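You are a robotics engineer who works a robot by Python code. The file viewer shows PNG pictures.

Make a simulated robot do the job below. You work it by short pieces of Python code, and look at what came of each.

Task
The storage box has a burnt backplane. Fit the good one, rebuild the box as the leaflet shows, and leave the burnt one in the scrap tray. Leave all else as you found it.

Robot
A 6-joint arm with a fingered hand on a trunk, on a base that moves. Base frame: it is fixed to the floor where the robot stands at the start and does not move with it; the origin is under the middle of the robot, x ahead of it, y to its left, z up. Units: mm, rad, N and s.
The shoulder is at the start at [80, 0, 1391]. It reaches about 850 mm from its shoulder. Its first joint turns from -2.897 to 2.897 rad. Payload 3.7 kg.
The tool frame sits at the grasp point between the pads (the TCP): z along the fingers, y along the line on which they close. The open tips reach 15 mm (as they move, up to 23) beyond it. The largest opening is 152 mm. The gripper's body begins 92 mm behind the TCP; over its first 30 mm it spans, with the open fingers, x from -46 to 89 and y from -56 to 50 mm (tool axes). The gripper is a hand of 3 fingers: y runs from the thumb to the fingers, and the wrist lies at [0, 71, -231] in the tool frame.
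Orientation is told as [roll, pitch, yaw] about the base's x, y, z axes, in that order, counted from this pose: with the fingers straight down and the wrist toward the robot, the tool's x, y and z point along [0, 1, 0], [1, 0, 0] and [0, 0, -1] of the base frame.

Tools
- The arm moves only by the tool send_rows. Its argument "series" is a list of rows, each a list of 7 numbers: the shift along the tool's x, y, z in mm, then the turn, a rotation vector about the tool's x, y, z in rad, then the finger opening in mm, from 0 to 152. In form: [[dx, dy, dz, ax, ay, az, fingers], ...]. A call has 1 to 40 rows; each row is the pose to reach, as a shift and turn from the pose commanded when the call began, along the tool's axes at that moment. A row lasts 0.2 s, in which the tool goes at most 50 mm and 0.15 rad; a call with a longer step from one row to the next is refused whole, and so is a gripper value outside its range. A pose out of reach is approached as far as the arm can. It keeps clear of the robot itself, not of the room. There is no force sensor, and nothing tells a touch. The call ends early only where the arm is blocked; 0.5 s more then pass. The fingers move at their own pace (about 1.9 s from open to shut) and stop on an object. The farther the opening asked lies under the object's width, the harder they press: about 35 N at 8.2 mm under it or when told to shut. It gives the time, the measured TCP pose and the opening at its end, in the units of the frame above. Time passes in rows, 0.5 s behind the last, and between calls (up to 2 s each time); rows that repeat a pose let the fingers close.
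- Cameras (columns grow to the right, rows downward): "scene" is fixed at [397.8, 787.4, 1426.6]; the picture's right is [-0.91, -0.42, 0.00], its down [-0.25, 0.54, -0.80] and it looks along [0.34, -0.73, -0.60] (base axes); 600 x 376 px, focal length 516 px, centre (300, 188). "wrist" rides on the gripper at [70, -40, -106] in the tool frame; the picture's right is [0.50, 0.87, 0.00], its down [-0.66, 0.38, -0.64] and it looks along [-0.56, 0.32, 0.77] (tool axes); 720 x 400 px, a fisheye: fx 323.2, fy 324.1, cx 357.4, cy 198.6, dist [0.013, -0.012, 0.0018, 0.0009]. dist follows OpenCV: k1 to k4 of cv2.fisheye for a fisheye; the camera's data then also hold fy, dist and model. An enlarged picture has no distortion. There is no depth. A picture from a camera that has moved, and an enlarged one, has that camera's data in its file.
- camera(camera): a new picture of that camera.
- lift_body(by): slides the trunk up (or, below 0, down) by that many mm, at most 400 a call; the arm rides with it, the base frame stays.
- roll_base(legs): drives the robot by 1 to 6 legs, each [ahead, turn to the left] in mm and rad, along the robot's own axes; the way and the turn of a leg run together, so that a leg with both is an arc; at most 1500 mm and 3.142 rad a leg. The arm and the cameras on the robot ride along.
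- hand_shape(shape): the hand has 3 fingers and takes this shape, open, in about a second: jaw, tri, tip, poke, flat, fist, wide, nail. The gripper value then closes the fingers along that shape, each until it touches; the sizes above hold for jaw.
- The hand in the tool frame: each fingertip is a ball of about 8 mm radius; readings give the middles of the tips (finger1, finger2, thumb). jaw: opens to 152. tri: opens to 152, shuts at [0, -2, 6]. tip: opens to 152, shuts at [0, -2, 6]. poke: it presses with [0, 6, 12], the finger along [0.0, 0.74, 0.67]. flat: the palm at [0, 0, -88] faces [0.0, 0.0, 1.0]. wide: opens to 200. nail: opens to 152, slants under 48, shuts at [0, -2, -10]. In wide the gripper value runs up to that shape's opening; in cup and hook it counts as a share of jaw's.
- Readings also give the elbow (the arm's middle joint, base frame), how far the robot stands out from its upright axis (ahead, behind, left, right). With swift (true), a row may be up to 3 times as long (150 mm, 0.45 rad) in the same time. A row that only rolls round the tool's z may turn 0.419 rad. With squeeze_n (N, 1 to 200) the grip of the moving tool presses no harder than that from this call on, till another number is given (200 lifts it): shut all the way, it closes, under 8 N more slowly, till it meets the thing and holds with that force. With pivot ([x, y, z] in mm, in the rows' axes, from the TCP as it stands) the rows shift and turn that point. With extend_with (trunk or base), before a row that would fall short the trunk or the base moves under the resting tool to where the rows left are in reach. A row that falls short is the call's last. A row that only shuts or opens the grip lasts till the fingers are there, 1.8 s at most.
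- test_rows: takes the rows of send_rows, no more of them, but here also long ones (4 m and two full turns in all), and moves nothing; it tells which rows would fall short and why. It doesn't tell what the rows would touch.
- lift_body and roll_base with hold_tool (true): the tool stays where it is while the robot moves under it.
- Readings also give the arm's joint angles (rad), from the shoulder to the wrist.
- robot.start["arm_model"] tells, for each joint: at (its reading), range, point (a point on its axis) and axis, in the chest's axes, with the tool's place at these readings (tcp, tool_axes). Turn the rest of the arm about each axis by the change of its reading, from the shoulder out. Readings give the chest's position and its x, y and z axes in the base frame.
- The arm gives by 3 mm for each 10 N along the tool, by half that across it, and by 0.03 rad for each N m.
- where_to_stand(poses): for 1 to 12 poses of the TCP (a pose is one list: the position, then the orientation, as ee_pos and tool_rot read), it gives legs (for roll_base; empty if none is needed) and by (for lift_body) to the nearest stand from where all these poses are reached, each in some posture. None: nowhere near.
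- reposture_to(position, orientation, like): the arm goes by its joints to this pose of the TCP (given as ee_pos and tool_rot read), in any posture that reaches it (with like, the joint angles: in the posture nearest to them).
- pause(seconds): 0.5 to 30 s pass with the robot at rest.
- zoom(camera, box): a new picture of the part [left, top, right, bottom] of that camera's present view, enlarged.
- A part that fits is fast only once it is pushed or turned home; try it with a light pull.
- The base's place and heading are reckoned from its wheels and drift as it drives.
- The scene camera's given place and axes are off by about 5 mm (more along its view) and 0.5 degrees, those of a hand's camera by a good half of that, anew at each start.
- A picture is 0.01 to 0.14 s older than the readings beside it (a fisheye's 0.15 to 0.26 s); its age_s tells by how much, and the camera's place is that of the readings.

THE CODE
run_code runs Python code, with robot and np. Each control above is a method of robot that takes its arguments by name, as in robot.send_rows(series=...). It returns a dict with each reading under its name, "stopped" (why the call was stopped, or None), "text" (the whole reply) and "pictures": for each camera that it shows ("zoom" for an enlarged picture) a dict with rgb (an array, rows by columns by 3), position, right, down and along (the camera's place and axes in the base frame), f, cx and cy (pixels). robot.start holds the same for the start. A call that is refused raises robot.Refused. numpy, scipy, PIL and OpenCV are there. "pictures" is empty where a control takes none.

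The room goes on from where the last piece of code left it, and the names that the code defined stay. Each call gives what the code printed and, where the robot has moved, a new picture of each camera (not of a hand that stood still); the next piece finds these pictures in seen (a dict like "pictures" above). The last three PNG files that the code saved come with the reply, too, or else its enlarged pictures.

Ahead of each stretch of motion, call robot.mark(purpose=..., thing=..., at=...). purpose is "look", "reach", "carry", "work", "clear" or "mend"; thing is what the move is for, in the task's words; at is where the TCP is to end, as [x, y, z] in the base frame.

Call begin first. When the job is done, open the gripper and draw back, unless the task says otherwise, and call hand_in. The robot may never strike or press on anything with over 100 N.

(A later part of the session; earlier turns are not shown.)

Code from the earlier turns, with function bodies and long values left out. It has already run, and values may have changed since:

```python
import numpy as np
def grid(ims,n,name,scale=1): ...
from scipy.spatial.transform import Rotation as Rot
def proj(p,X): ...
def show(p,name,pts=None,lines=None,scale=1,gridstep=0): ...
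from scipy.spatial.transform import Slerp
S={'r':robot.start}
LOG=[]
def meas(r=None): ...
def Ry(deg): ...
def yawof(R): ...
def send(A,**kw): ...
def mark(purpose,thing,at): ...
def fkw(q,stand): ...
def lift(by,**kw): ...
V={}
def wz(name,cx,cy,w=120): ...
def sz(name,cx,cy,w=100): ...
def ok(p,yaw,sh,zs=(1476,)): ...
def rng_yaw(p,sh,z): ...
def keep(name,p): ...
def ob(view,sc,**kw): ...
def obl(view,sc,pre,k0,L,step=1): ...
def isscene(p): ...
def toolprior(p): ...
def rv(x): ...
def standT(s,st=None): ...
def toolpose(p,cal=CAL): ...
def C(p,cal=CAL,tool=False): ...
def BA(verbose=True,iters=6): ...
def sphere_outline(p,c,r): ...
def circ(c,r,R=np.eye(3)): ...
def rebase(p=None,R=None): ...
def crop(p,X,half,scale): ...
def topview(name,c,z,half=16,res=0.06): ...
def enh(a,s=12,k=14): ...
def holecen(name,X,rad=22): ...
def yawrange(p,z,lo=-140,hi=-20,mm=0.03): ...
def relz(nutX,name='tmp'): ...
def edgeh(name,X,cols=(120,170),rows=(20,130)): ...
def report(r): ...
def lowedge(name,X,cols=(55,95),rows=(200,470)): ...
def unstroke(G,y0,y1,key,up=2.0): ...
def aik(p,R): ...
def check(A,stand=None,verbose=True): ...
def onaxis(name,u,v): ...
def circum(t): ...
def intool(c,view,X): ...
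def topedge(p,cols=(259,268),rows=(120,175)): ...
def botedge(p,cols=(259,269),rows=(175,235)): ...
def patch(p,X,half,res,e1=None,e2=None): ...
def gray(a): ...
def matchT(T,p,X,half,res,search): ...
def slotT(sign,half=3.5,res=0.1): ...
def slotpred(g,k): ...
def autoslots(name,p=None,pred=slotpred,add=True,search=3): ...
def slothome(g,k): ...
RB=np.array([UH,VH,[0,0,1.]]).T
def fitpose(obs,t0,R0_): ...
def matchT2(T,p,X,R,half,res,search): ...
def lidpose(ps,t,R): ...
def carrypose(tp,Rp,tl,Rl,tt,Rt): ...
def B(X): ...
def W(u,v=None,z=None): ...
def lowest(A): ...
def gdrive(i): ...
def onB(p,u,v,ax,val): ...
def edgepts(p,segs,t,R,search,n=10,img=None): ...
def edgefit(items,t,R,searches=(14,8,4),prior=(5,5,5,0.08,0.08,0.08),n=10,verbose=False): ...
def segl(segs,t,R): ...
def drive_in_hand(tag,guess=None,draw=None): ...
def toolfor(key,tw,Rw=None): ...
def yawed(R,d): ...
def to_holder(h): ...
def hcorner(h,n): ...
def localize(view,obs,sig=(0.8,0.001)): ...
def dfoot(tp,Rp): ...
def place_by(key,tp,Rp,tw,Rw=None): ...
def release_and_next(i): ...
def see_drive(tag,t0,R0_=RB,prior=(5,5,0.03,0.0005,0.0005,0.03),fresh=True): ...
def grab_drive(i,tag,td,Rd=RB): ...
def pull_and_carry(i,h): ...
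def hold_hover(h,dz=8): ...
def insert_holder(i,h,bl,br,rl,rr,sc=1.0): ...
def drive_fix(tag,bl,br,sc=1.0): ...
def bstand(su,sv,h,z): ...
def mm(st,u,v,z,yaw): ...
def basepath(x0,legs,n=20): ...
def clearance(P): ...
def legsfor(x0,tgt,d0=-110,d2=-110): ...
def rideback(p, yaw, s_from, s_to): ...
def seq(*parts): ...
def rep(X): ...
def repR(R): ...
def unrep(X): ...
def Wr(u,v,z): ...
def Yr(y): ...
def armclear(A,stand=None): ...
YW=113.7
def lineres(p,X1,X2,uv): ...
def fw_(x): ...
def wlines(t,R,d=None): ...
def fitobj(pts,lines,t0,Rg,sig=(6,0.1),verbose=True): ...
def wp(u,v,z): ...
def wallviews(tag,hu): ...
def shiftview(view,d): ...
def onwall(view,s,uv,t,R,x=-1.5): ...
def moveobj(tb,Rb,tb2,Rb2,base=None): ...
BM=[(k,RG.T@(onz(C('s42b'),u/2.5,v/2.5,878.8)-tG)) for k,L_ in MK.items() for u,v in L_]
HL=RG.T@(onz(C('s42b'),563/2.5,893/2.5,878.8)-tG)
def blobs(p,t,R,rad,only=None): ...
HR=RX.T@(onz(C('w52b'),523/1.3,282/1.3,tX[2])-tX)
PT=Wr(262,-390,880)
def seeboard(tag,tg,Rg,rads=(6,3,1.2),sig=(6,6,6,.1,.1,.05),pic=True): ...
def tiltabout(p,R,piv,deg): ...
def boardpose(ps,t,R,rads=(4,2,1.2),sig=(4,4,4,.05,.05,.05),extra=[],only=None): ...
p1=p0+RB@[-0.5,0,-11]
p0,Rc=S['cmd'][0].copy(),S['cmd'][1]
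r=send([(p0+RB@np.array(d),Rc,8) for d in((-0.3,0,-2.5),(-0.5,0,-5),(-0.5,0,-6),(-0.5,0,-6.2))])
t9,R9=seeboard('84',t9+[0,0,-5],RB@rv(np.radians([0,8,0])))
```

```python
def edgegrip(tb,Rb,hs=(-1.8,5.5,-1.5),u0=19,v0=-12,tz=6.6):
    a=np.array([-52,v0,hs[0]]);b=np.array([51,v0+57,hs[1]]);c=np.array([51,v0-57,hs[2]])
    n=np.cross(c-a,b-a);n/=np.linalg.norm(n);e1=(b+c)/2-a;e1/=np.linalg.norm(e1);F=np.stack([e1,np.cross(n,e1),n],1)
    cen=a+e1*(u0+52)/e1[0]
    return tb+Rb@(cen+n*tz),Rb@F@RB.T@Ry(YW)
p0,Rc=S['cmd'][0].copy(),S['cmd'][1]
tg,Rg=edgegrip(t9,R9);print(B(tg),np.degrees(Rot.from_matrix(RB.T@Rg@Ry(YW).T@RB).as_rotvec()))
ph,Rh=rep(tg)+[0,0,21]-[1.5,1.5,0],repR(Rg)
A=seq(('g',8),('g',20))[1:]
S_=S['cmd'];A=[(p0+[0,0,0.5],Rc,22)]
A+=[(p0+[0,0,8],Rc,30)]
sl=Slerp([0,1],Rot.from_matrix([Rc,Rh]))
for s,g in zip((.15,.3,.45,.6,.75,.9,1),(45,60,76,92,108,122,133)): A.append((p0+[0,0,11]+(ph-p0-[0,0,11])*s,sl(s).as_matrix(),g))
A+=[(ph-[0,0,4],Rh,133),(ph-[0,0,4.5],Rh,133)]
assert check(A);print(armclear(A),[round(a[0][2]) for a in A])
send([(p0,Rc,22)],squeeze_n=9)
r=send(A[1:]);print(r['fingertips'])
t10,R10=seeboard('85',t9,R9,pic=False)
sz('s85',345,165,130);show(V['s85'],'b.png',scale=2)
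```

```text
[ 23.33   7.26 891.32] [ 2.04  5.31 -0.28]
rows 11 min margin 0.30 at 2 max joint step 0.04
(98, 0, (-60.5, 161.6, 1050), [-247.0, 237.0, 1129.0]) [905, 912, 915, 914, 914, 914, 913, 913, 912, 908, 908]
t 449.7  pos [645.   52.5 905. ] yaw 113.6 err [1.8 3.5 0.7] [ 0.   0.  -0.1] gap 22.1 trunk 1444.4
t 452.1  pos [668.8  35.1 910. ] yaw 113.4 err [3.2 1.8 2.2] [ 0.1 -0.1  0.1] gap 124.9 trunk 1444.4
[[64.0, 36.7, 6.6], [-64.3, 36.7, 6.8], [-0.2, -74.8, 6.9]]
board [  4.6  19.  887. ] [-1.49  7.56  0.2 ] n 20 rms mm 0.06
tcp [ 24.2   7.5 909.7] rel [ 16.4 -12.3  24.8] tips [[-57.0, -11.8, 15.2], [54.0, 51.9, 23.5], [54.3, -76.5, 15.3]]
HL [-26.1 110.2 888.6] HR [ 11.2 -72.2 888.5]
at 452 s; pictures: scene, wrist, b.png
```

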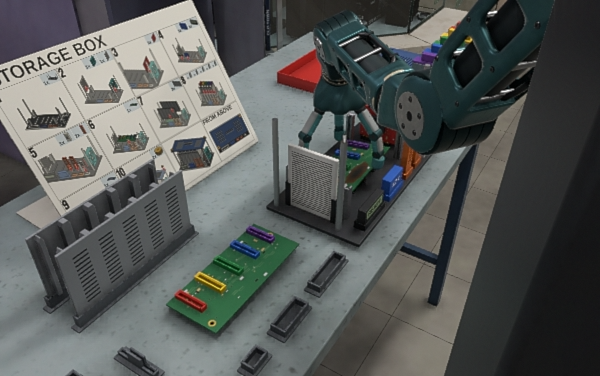

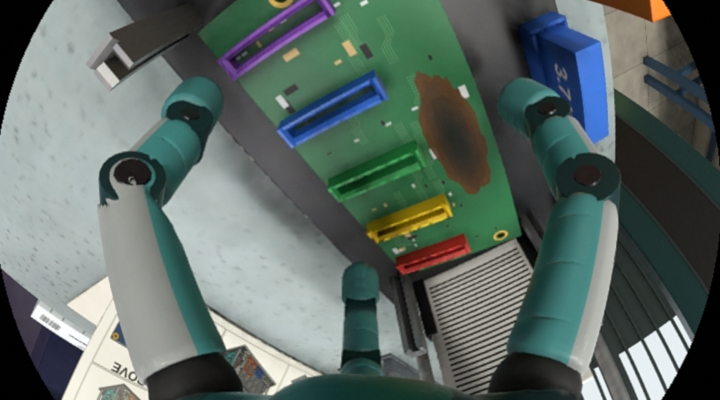

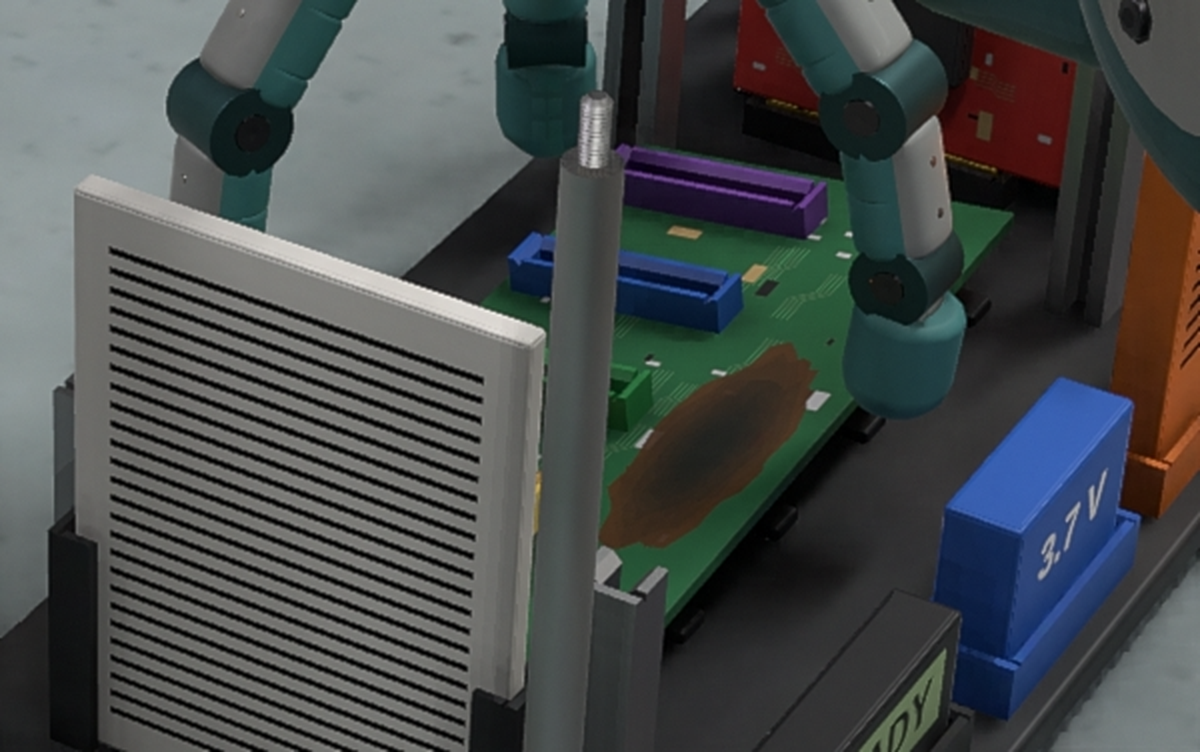

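```python
import inspect
tb,Rb=seeboard('86',t10,R10,rads=(3,2,1.2))
pg,Rg=edgegrip(tb,Rb)
t,R=toolpose(V['w86a'])
print(B(pg),B(t),np.degrees(Rot.from_matrix(R.T@Rg).as_rotvec()))
print(S['cmd'][0],meas()[0],t)
p=robot.camera(camera='wrist')['pictures']['wrist']
from PIL import Image
Image.fromarray(p['rgb']).resize((1440,800)).save('b.png')
sz('s86',*proj(C('s85') if 's85' in V else keep('tmp',robot.camera(camera='scene')['pictures']['scene']),tb),110)
Image.fromarray(V['s86']['rgb']).resize((1200,752)).save('c.png')
```

```text
board [  4.6  19.  887.1] [-1.53  7.55  0.2 ] n 22 rms mm 0.06
tcp [ 24.2   7.5 909.7] rel [ 16.5 -12.2  24.7] tips [[-57.0, -11.8, 15.2], [54.1, 51.9, 23.5], [54.3, -76.4, 15.2]]
HL [-26.1 110.2 888.7] HR [ 11.2 -72.3 888.7]
[ 24.19   6.82 892.26] [ 24.2    7.48 909.68] [ 0.04  0.23 -0.15]
[665.63  33.31 907.82] [668.8  35.1 910. ] [666.17  36.58 909.68]
at 452 s; pictures: a.png, b.png, c.png
```

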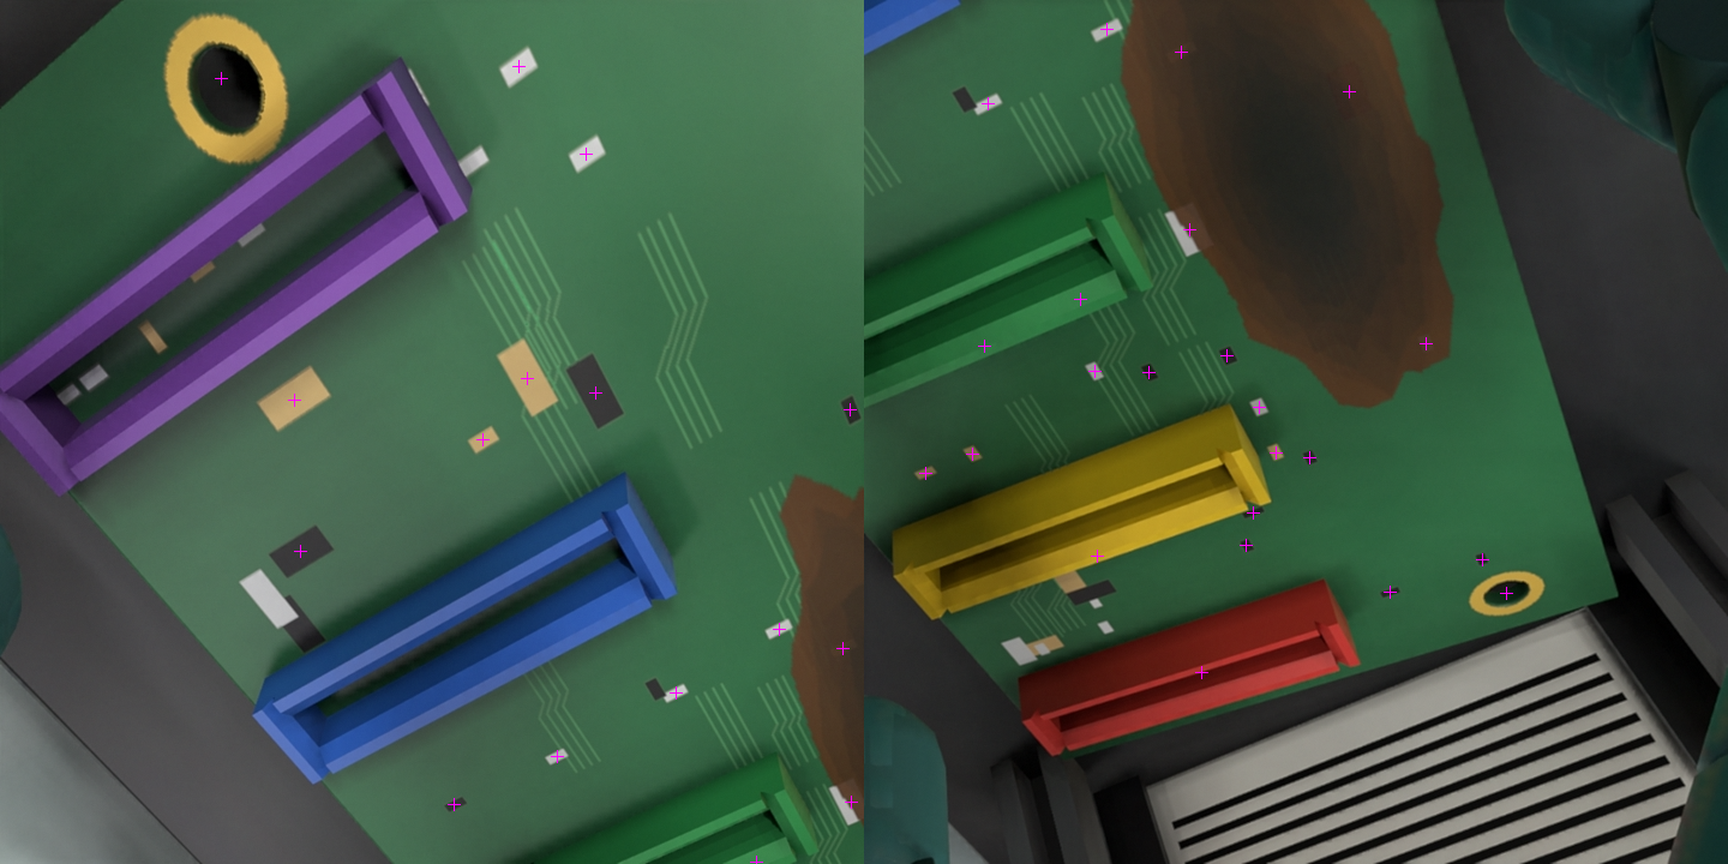

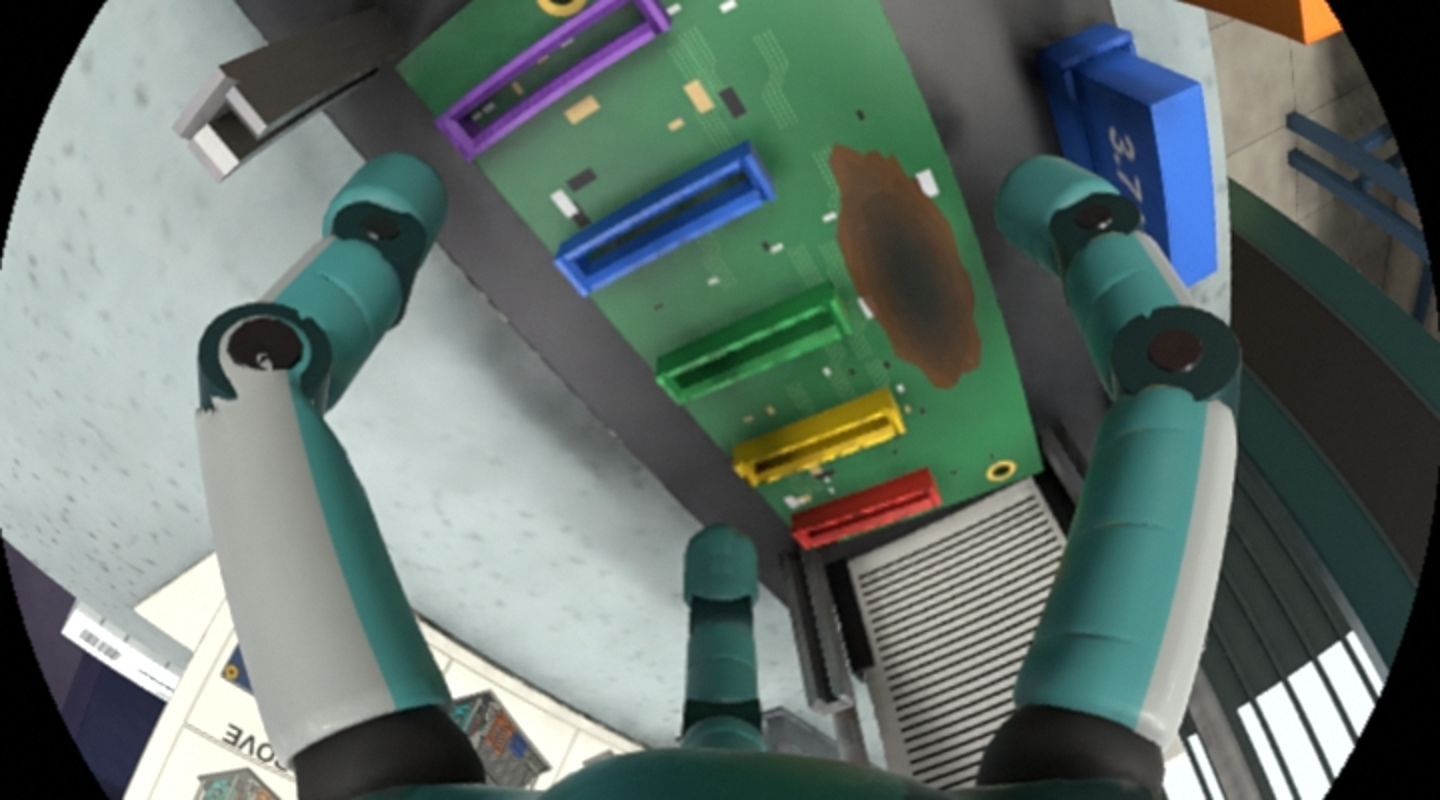

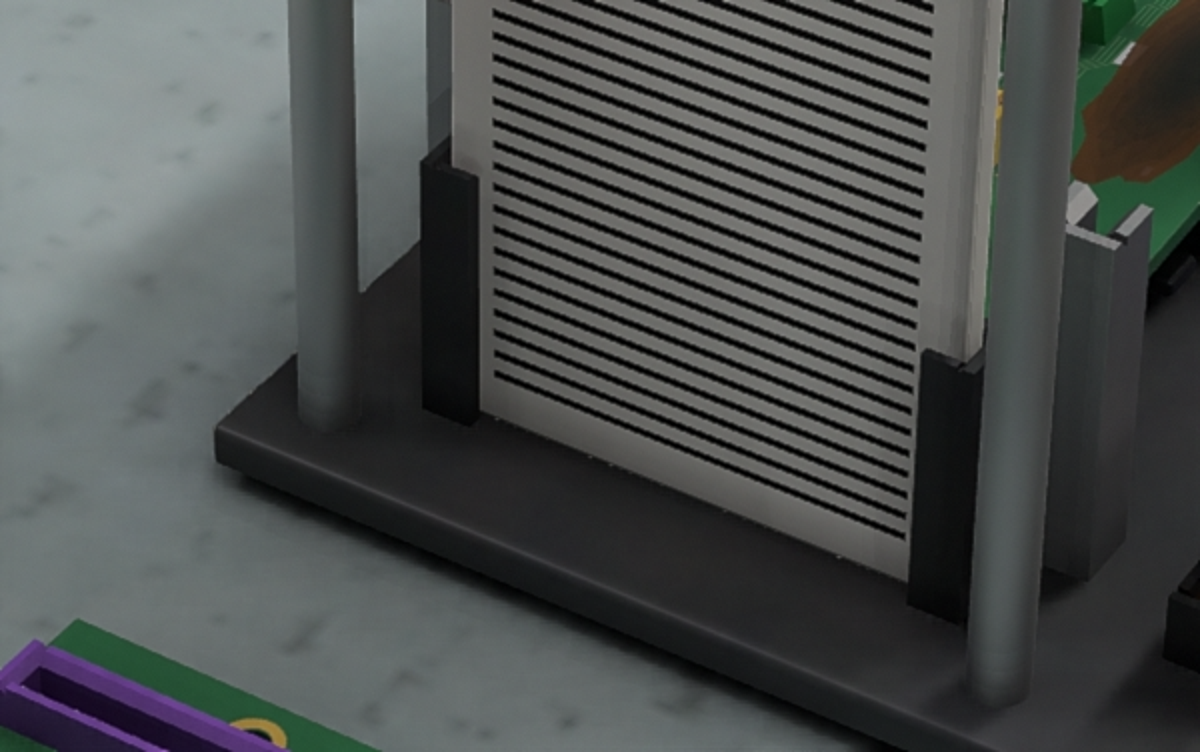

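```python
S['vb']=False
pc,Rc=S['cmd']
d=repR(np.eye(3))@(pg-t)+[0,0,-1.0]
D=repR(Rg)@repR(R).T
p1=pc+d;R1=D@Rc
mark('reach','burnt backplane',p1)
A=seq(('p',[(p1+[0,0,0.4],R1)],dict(v=9)),('p',[(p1,R1)]))
print(len(A));check(A)
send(A)
tb,Rb=seeboard('87',tb,Rb,rads=(4,2,1.2))
```

```text
5
rows 5 min margin 0.34 at 0 max joint step 0.03
t 453.2  pos [667.4  33.1 892.4] yaw 113.4 err [1.8 0.5 3. ] [-0.3  0.1 -0. ] gap 132.4 trunk 1444.4
board [  4.7  18.3 886.1] [-1.82  7.31  0.15] n 19 rms mm 0.05
tcp [ 23.8   5.3 892.1] rel [ 18.1 -13.4   7.9] tips [[-55.9, -13.3, -0.5], [55.7, 50.8, 6.1], [55.9, -77.6, -1.6]]
HL [-26.  109.5 887.1] HR [ 11.3 -72.9 888.2]
at 453 s; pictures: scene, wrist, a.png
```

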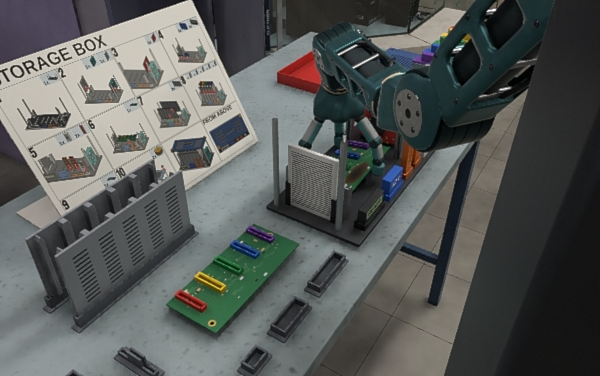

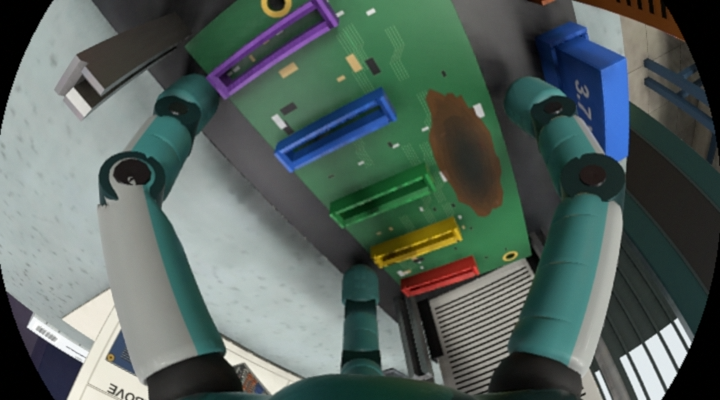

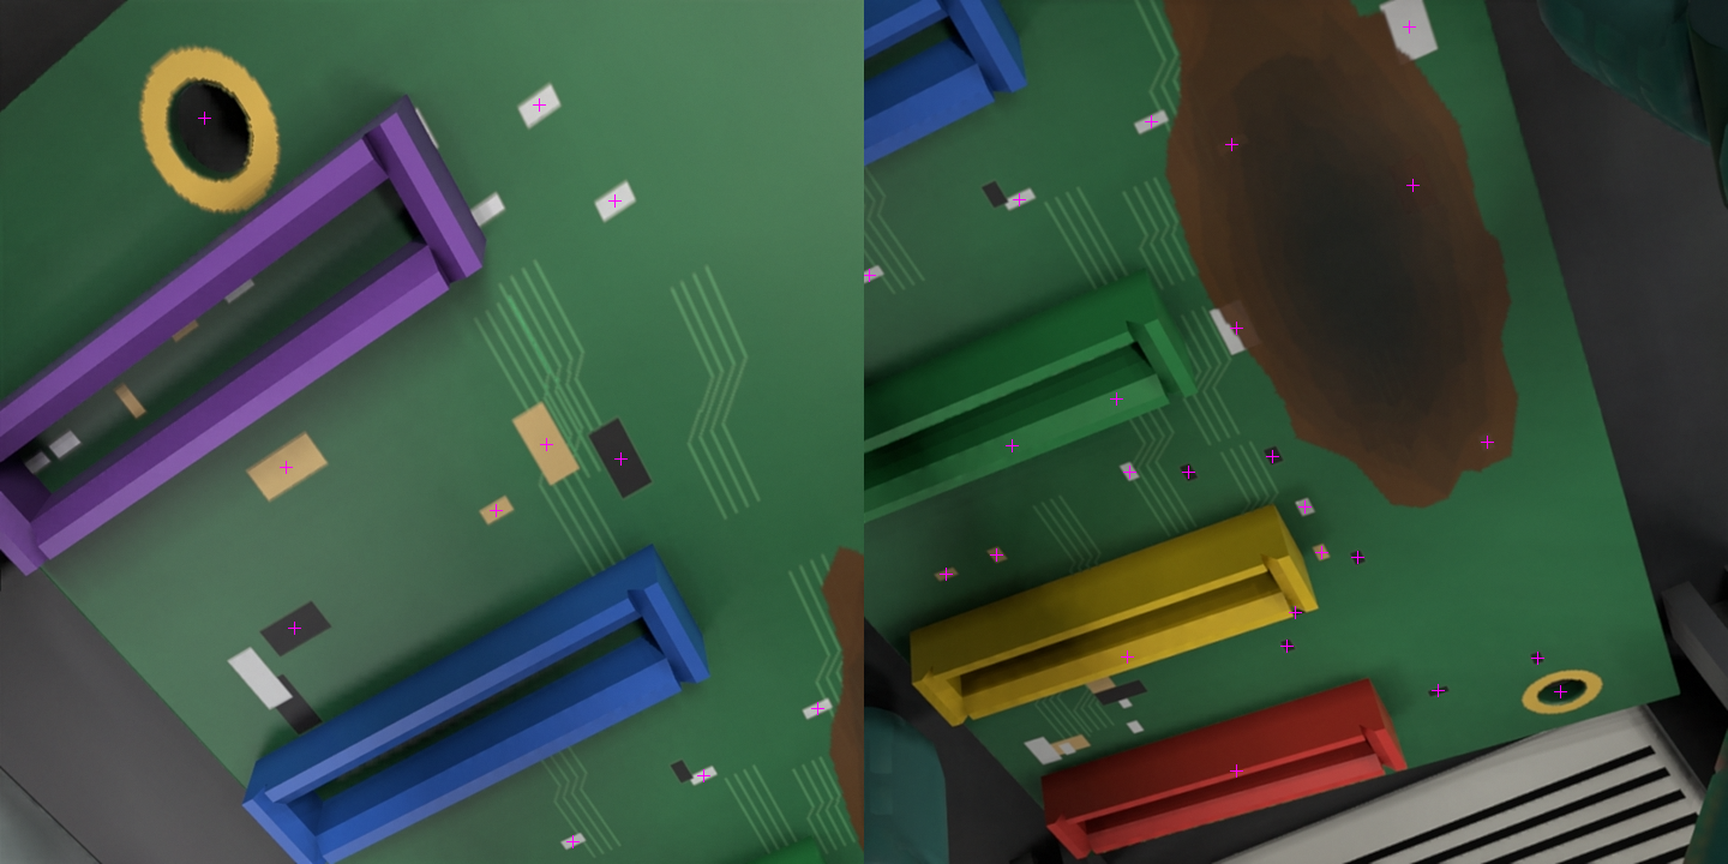

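```python
pc,Rc=S['cmd']
piv=rep(tb+Rb@np.array([55,-13,2]))
p1,R1=tiltabout(pc,Rc,piv,-0.6)
print((p1-pc).round(2))
# front finger must go down
ff=np.array(S['r']['fingertips'][0]);print(((p1+R1@ff)-(pc+Rc@ff)).round(2))
A=[(p1,R1,128),(p1,R1,120),(p1,R1,110),(p1,R1,100),(p1+[0,0,0.2],R1,100)]
if ((p1+R1@ff)-(pc+Rc@ff))[2]<0:
    send(A,squeeze_n=10)
    print(S['r']['fingertips'])
    tb,Rb=seeboard('88',tb,Rb,rads=(5,2,1.2))
```

```text
[-0.08  0.01 -0.39]
[-0.09  0.01 -1.17]
t 455.1  pos [667.4  33.4 889.8] yaw 113.6 err [1.9 0.7 0.6] [-0.5  0.1  0.1] gap 93.1 trunk 1444.4
[[48.6, 28.4, 5.9], [-47.7, 27.4, 6.5], [-0.6, -55.2, 5.9]]
board [  6.4  16.9 894.6] [ 0.13 25.11  1.86] n 22 rms mm 0.05
tcp [ 23.7   5.7 890.1] rel [ 17.2 -11.7   3.2] tips [[-33.5, -9.7, -21.8], [46.4, 35.1, 8.0], [44.6, -59.9, 6.1]]
HL [-24.  107.1 908.4] HR [ 14.9 -74.2 891.2]
at 455 s; pictures: scene, wrist, a.png
```

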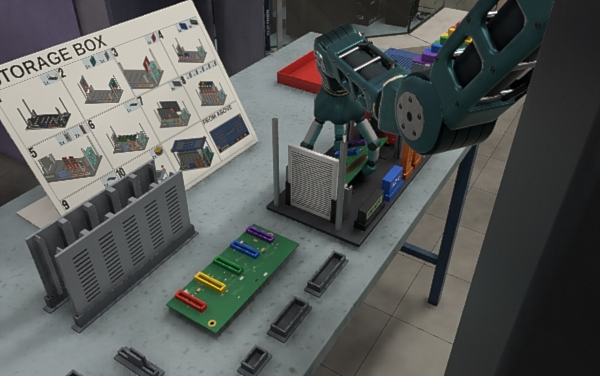

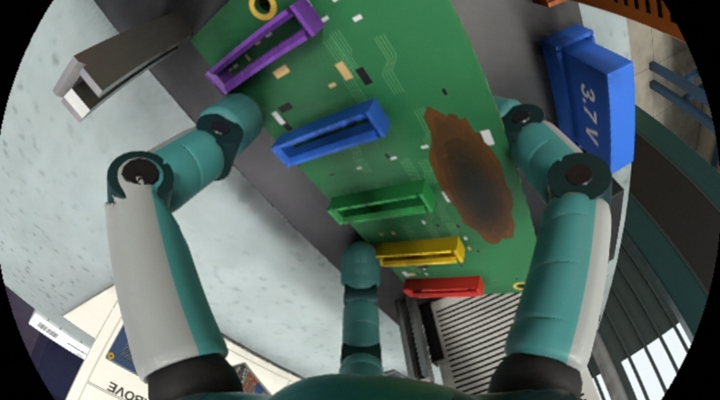

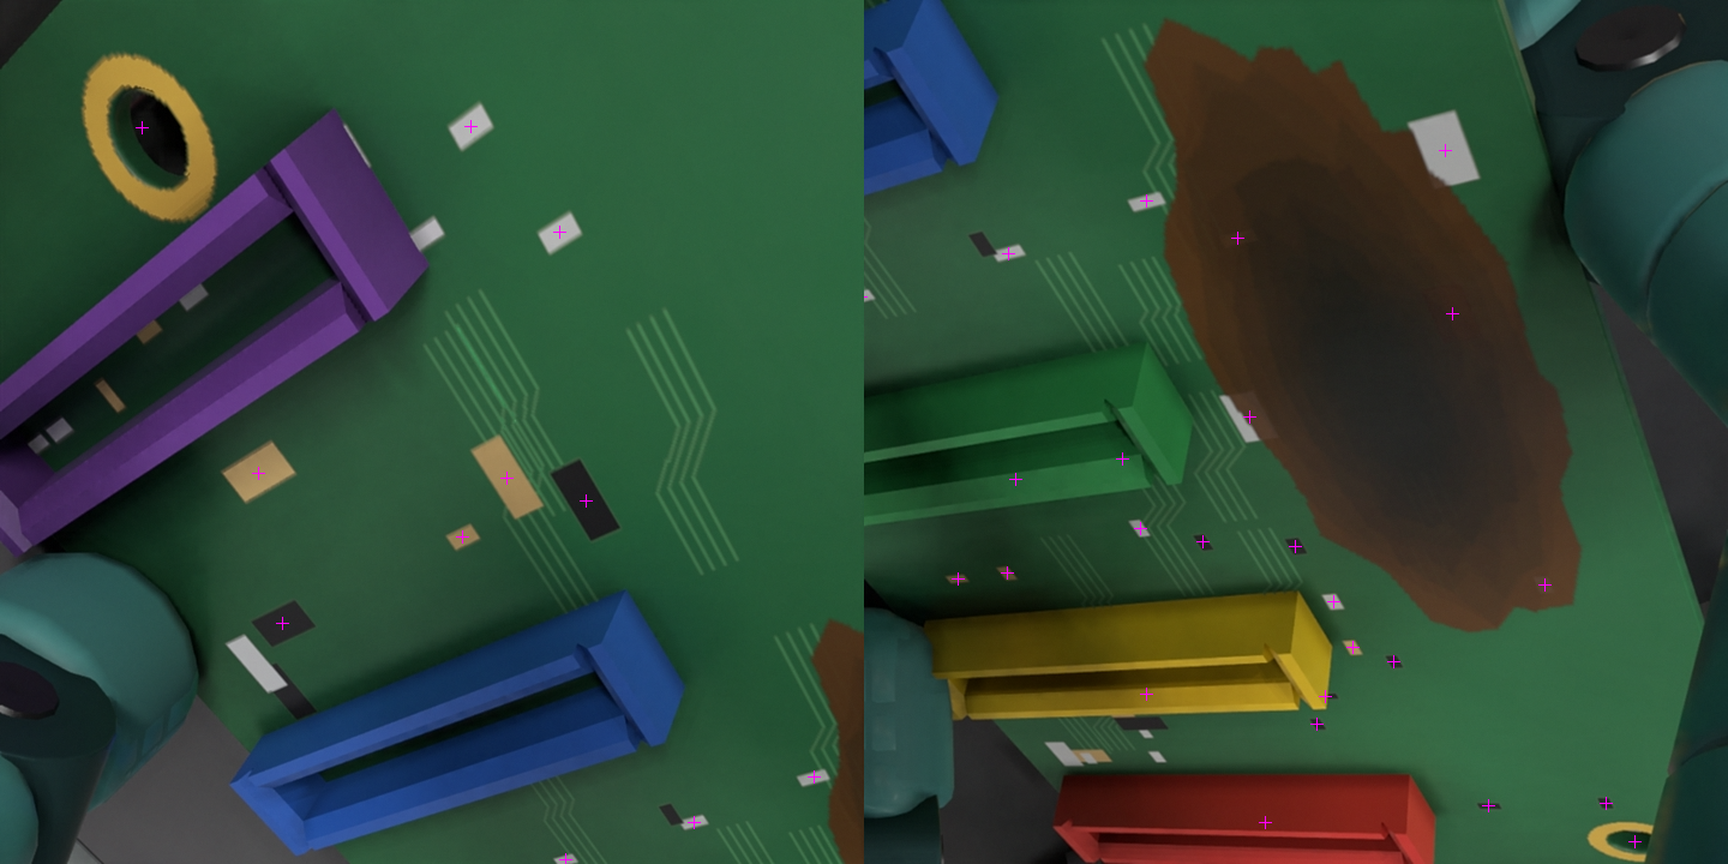

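```python
a=sz('s88',358,168,70);b=wz('w88c',250,150,160);c=wz('w88d',360,270,120);d=wz('w88e',510,150,200)
grid([show(C(n)) for n in ['s88','w88c','w88d','w88e']],2,'a.png',1.2)
print(S['r']['text'])
```

```text
Traceback (most recent call last):
  File "code177", line 2, in <module>
    grid([show(C(n)) for n in ['s88','w88c','w88d','w88e']],2,'a.png',1.2)
          ~~~~^^^^^^
TypeError: show() missing 1 required positional argument: 'name'
at 455 s; pictures: 709_zoom.png, 710_zoom.png, 711_zoom.png
```

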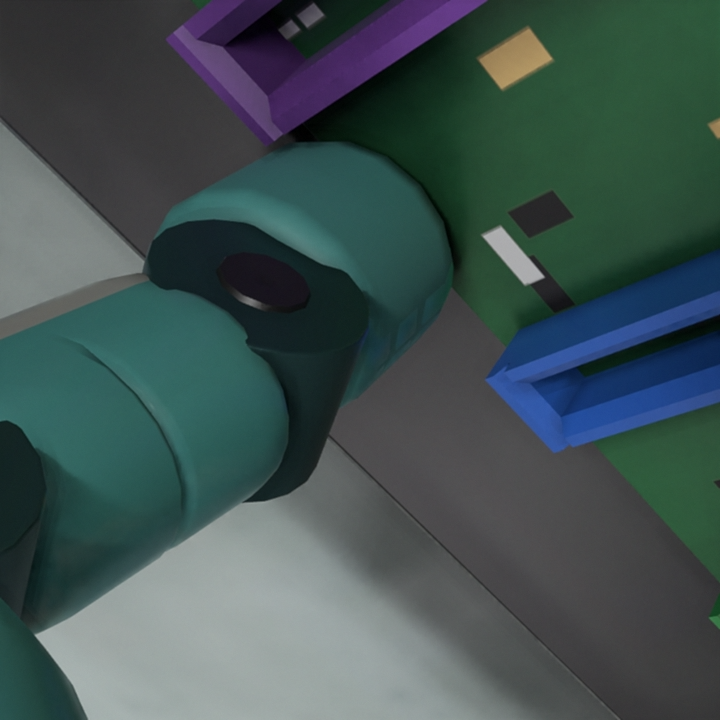

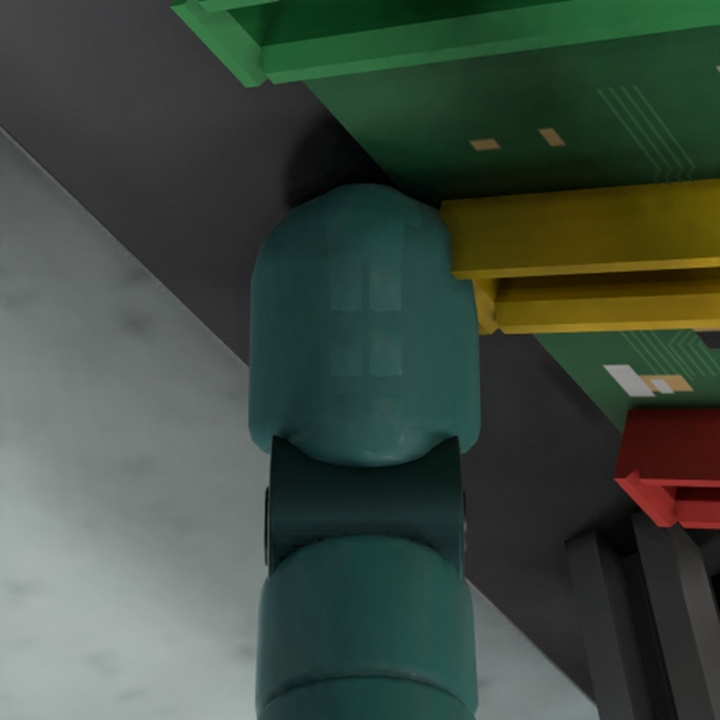

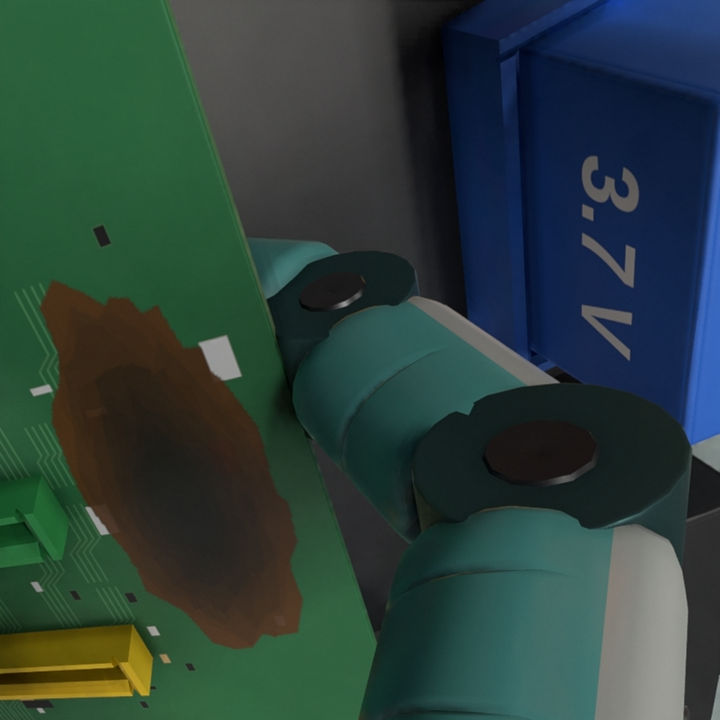

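```python
for t_,p_,R_,pc_,Rc_,q_ in LOG[-45:]:
    if t_>395: print(t_,B(unrep(p_)).round(1),'yaw %.1f'%yawof(R_),'tilt',np.degrees(np.arccos(-R_[2,2])).round(1),'err',(p_-pc_).round(1))
print([ (k,V[k]['t']) for k in V if V[k].get('t',0)>400])
import os;print(os.getcwd(),len(os.listdir('.')))
```

```text
395.9 [ -44.    39.8 1058.3] yaw 113.6 tilt 0.1 err [ 1.9 -0.3 -1.1]
400.2 [145.  421.  994.1] yaw 115.7 tilt 2.7 err [ 0.6  1.8 -1.9]
401.1 [145.9 417.6 988.2] yaw 112.8 tilt 2.1 err [ 2.   0.2 -2.5]
402.6 [143.8 425.6 974.5] yaw 113.2 tilt 2.6 err [2.4 7.  3.8]
403.7 [145.  418.6 988.7] yaw 113.4 tilt 5.6 err [ 3.   0.6 -0.8]
405.0 [144.9 417.9 982.4] yaw 112.5 tilt 4.9 err [ 3.4 -0.9  0.3]
406.1 [143.8 418.6 978.2] yaw 112.6 tilt 4.1 err [ 2.6  0.4 -1.8]
407.2 [141.3 418.9 971.2] yaw 112.6 tilt 4.1 err [ 0.2  1.  -0.3]
407.9 [142.5 420.  970.9] yaw 112.6 tilt 4.1 err [ 1.5  1.9 -0.6]
408.8 [ 140.3  418.5 1016.8] yaw 112.6 tilt 4.2 err [-0.8  0.7  0.3]
412.5 [  1.3  19.  914.1] yaw 113.6 tilt 0.2 err [ 1.3  0.1 -0.9]
413.4 [  0.5  17.1 894.7] yaw 113.7 tilt 0.3 err [ 1.3 -0.3  2.2]
414.1 [  0.3  17.4 894.9] yaw 113.7 tilt 0.3 err [ 1.2 -0.   2.4]
415.9 [ -0.5  20.9 912.7] yaw 113.7 tilt 0.4 err [ 0.7  3.6 -1.8]
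416.8 [ -1.8  20.1 905.6] yaw 113.6 tilt 0.0 err [2.3 2.5 0.6]
417.7 [ -2.4  19.5 901.6] yaw 113.6 tilt 0.3 err [3.2 1.9 3.1]
421.5 [  6.6  19.9 908.4] yaw 113.6 tilt 0.2 err [ 1.2  1.1 -0.6]
422.3 [  7.7  19.3 894.4] yaw 113.6 tilt 0.2 err [3.6 2.2 0.4]
423.4 [  4.8  18.5 894.7] yaw 113.5 tilt 0.1 err [0.6 1.7 0.7]
425.6 [  5.8  17.  893.3] yaw 113.6 tilt 4.6 err [1.6 0.4 2.4]
426.9 [  4.9  19.3 893. ] yaw 113.6 tilt 4.4 err [0.9 2.8 2.1]
427.8 [  5.   17.2 909.2] yaw 113.5 tilt 4.5 err [0.8 0.7 0.3]
428.8 [  9.1  19.6 943. ] yaw 113.6 tilt 0.4 err [1.2 0.9 1. ]
431.7 [  0.2  19.3 918. ] yaw 113.6 tilt 0.3 err [0.3 0.8 0. ]
433.1 [ 19.9  19.6 930.1] yaw 113.6 tilt 0.3 err [3.  0.8 0.1]
435.2 [ 18.3  20.  902.7] yaw 113.6 tilt 0.3 err [ 1.4  1.4 -0.3]
437.2 [ 18.9  16.7 887.7] yaw 113.7 tilt 0.4 err [ 3.5 -0.3  1.5]
439.1 [ 15.4  20.  888. ] yaw 113.6 tilt 0.6 err [1.9 2.6 3.8]
440.1 [ 14.5  19.2 906.1] yaw 113.6 tilt 1.3 err [ 1.   1.9 -0.1]
442.9 [  1.4  20.1 904.9] yaw 113.6 tilt 0.1 err [2.2 1.9 2.4]
444.6 [ -0.6  20.2 893.2] yaw 113.6 tilt 0.1 err [0.8 2.1 1.7]
446.1 [ -1.4  21.5 901.6] yaw 113.7 tilt 0.4 err [ 0.1  3.5 -0.9]
447.4 [  0.8  20.6 911.2] yaw 113.6 tilt 0.0 err [2.5 1.5 0.7]
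448.6 [ -0.4  22.1 905.3] yaw 113.6 tilt 0.0 err [2.  3.2 1. ]
449.7 [ -0.6  22.4 905. ] yaw 113.6 tilt 0.0 err [1.8 3.5 0.7]
452.1 [ 25.    7.7 910. ] yaw 113.4 tilt 5.7 err [3.2 1.8 2.2]
453.2 [ 23.8   5.6 892.4] yaw 113.4 tilt 5.8 err [1.8 0.5 3. ]
455.1 [ 23.7   5.9 889.8] yaw 113.6 tilt 5.1 err [1.9 0.7 0.6]
[('s55L', 400.2), ('s55R', 400.2), ('s55T', 400.2), ('w55b', 400.2), ('w55', 400.2), ('s56L', 401.1), ('s56R', 401.1), ('s56T', 401.1), ('w56b', 401.1), ('w56', 401.1), ('s57L', 402.6), ('s57R', 402.6), ('s57T', 402.6), ('w57b', 402.6), ('w57', 402.6), ('s58L', 403.7), ('s58R', 403.7), ('s58T', 403.7), ('w58b', 403.7), ('w58', 403.7), ('s59L', 405.0), ('s59R', 405.0), ('s59T', 405.0), ('w59b', 405.0), ('w59', 405.0), ('s60L', 406.1), ('s60R', 406.1), ('s60T', 406.1), ('w60b', 406.1), ('w60', 406.1), ('w61', 407.2), ('s61T', 407.2), ('s61R', 407.2), ('s62T', 408.8), ('w62', 408.8), ('w63a', 412.5), ('w63b', 412.5), ('s63', 412.5), ('w63P', 412.5), ('w63Q', 412.5), ('w63G', 412.5), ('w64a', 413.4), ('w64b', 413.4), ('s64', 413.4), ('w65a', 414.1), ('w65b', 414.1), ('s65', 414.1), ('w66a', 415.9), ('w66b', 415.9), ('s66', 415.9), ('w66L', 415.9), ('w66G', 415.9), ('w66c', 415.9), ('s66c', 415.9), ('s66R', 415.9), ('w67a', 416.8), ('w67b', 416.8), ('s67', 416.8), ('w68a', 417.7), ('w68b', 417.7), ('w68P', 417.7), ('w69a', 421.5), ('w69b', 421.5), ('w69P', 421.5), ('s69', 421.5), ('w70a', 422.3), ('w70b', 422.3), ('w71a', 423.4), ('w71b', 423.4), ('s71', 423.4), ('w72a', 425.6), ('w72b', 425.6), ('s72', 425.6), ('w72c', 425.6), ('w73a', 426.9), ('w73b', 426.9), ('w74a', 427.8), ('w74b', 427.8), ('s74', 427.8), ('w75a', 431.7), ('w75b', 431.7), ('w75c', 431.7), ('s75', 431.7), ('w76a', 435.2), ('w76b', 435.2), ('s76', 435.2), ('w77a', 437.2), ('w77b', 437.2), ('s77',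 437.2), ('w77c', 437.2), ('w77d', 437.2), ('w78a', 439.1), ('w78b', 439.1), ('w78c', 439.1), ('w78d', 439.1), ('w79a', 440.1), ('w79b', 440.1), ('s79', 440.1), ('w80a', 442.9), ('w80b', 442.9), ('w81a', 444.6), ('w81b', 444.6), ('w82a', 446.1), ('w82b', 446.1), ('w82P', 446.1), ('w83a', 447.4), ('w83b', 447.4), ('w83P', 447.4), ('w83L', 447.4), ('w84a', 448.6), ('w84b', 448.6), ('w85a', 452.1), ('w85b', 452.1), ('s85', 452.1), ('w86a', 452.1), ('w86b', 452.1), ('s86', 452.1), ('w87a', 453.2), ('w87b', 453.2), ('w88a', 455.1), ('w88b', 455.1), ('s88', 455.1), ('w88c', 455.1), ('w88d', 455.1), ('w88e', 455.1)]
/workdir/runs/start0 10
at 455 s; pictures: none, as the robot has not moved
```

```python
pc,Rc=S['cmd']
p1=pc+[0,0,26]
mark('mend','burnt backplane',p1)
A=[(pc,Rc,g) for g in (105,110,115,120,125,130,134,136)]+[(pc+[0,0,z],Rc,136) for z in (5,14,22,25.7,26)]
send(A,squeeze_n=14)
tb,Rb=seeboard('89',t10,R10,rads=(7,4,2,1.2))
```

```text
t 459.4  pos [666.2  34.8 915.3] yaw 113.5 err [0.7 2.1 0.1] [0.  0.2 0. ] gap 137.8 trunk 1444.4
board [  6.1  16.8 888.1] [-1.56  7.77  0.43] n 22 rms mm 0.06
tcp [ 22.7   6.8 915.3] rel [ 12.7 -10.8  28.9] tips [[-63.2, -9.2, 19.3], [52.6, 55.3, 28.4], [50.4, -76.8, 21.0]]
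HL [-25.  107.8 889.8] HR [ 13.1 -74.5 889.7]
at 459 s; pictures: scene, wrist, a.png
```

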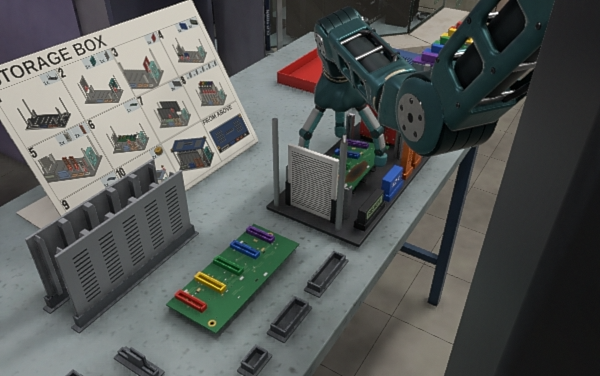

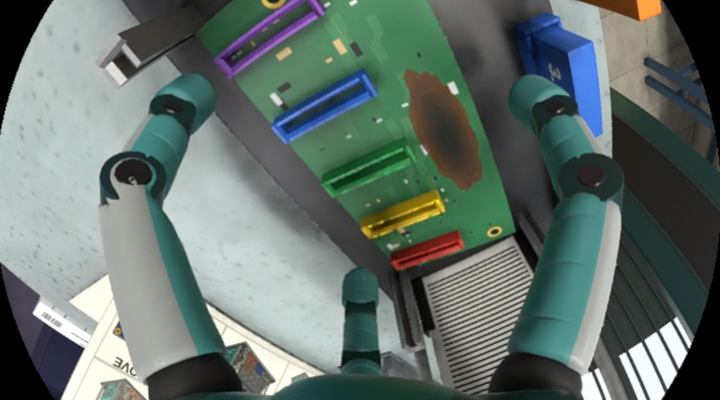

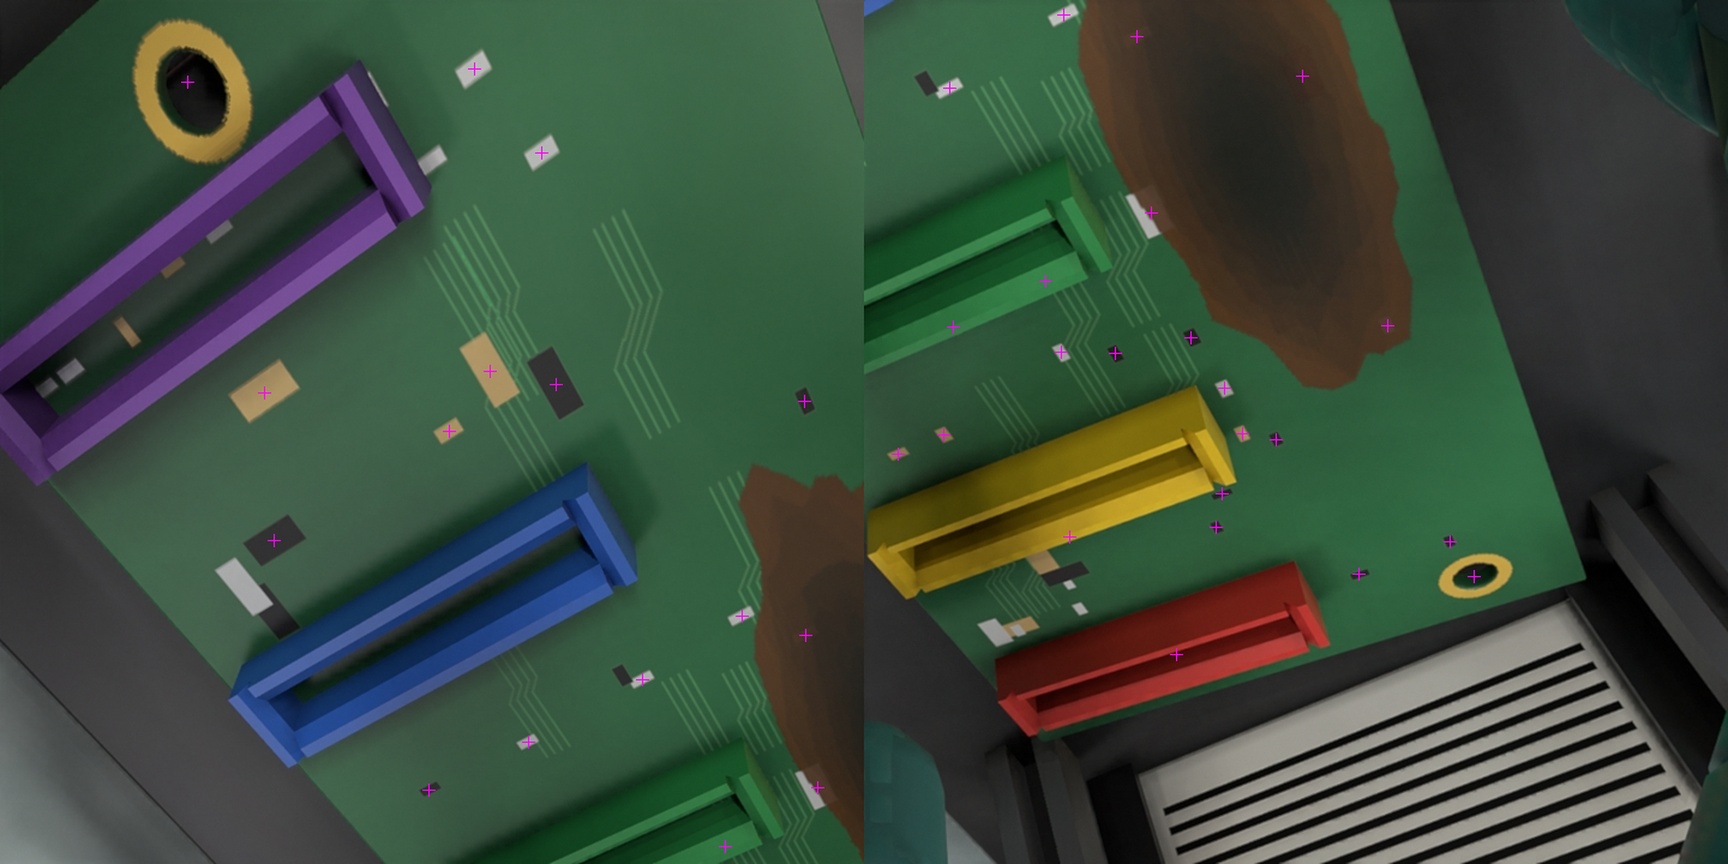

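```python
YT=83.7
def trigrip(tb,Rb,h=9.3,u0=16.35,v0=-17.0):
    return tb+Rb@np.array([u0,v0,h+6.3]),Rb@RB.T@Ry(YT)
def relto(pg,Rg,name):
    t,R=toolpose(V[name]);pc,Rc=S['cmd']
    return pc+repR(np.eye(3))@(pg-t),repR(Rg)@repR(R).T@Rc
pg,Rg=trigrip(tb,Rb,h=23)
print(B(pg))
p1,R1=rep(pg)-[1.2,1.5,0],repR(Rg)
A=seq(('p',[(S['cmd'][0]+[0,0,5],None,128),(p1+[0,0,0.4],R1,70)],dict(blend=0.6)),('p',[(p1,R1)]))
check(A)
for p,R,g in A:
    r_=8+g/2;tp=[np.array([r_*.866,r_/2,6.3]),np.array([-r_*.866,r_/2,6.3]),np.array([0,-r_,6.3])]
    print(round(g),[(Rb.T@(unrep(p+R@f)-tb)).round(0).tolist() for f in tp])
print(armclear(A))
```

```text
[ 26.37   0.68 915.34]
rows 8 min margin 0.32 at 0 max joint step 0.13
129 [[-61.0, -11.0, 22.0], [49.0, 50.0, 31.0], [47.0, -76.0, 24.0]]
119 [[-55.0, -7.0, 24.0], [51.0, 42.0, 31.0], [41.0, -75.0, 25.0]]
107 [[-47.0, -3.0, 24.0], [53.0, 31.0, 29.0], [33.0, -73.0, 24.0]]
94 [[-39.0, 1.0, 24.0], [54.0, 21.0, 27.0], [26.0, -70.0, 24.0]]
82 [[-30.0, 2.0, 24.0], [54.0, 12.0, 25.0], [20.0, -66.0, 24.0]]
74 [[-24.0, 3.0, 23.0], [53.0, 5.0, 24.0], [17.0, -63.0, 23.0]]
70 [[-22.0, 3.0, 23.0], [53.0, 3.0, 23.0], [15.0, -62.0, 23.0]]
70 [[-22.0, 3.0, 23.0], [53.0, 3.0, 23.0], [15.0, -62.0, 23.0]]
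(109, 3, (-60.5, 161.6, 1050), [-187.0, 211.0, 1165.0])
at 459 s; pictures: none, as the robot has not moved
```

```python
mark('reach','burnt backplane',p1)
send(A)
def seeboard(tag,tg,Rg,rads=(6,3,1.2),sig=(6,6,6,.1,.1,.05),pic=True,at=((2,-55),(0,20))):
    w=keep('w%s'%tag,robot.camera(camera='wrist')['pictures']['wrist']);c=C(w)
    for n,(u,v) in zip('ab',at):
        X=tg+Rg@np.array([u,v,0]);d=np.linalg.norm(X-c['position'])
        x,y=proj(c,X);wz('w%s%s'%(tag,n),x,y,float(np.clip(323*85/d,100,220)))
    t2,R2=boardpose([C('w%sa'%tag),C('w%sb'%tag)],tg,Rg,rads=rads,sig=sig)
    t,R=toolpose(V['w%sa'%tag]);print('tcp',B(t).round(1),'rel',(R2.T@(t-t2)).round(1),'tips',[(R2.T@(t+R@np.array(f)-t2)).round(1).tolist() for f in S['r']['fingertips']])
    print('HL',B(t2+R2@HL).round(1),'HR',B(t2+R2@HR).round(1))
    if pic: grid([show(C('w%s%s'%(tag,n)),None,[t2+R2@m for k,m in BM]+[t2+R2@HL,t2+R2@HR]) for n in 'ab'],2,'a.png',1.2)
    return t2,R2
tb,Rb=seeboard('90',tb,Rb,rads=(5,2,1.2))
```

```text
t 461.5  pos [668.9  27.4 916.8] yaw 84.5 err [0.7 1.  1.5] [-0.3 -0.   0.2] gap 64.1 trunk 1444.4
board [  5.5  16.  886.3] [-1.54  7.95  0.46] n 17 rms mm 0.05
tcp [ 26.2   0.1 916.6] rel [ 16.2 -16.9  32.4] tips [[-15.1, 1.1, 26.7], [47.3, 2.5, 27.8], [16.4, -56.4, 27.7]]
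HL [-25.6 107.  888.1] HR [ 12.6 -75.2 887.8]
at 462 s; pictures: scene, wrist, a.png
```

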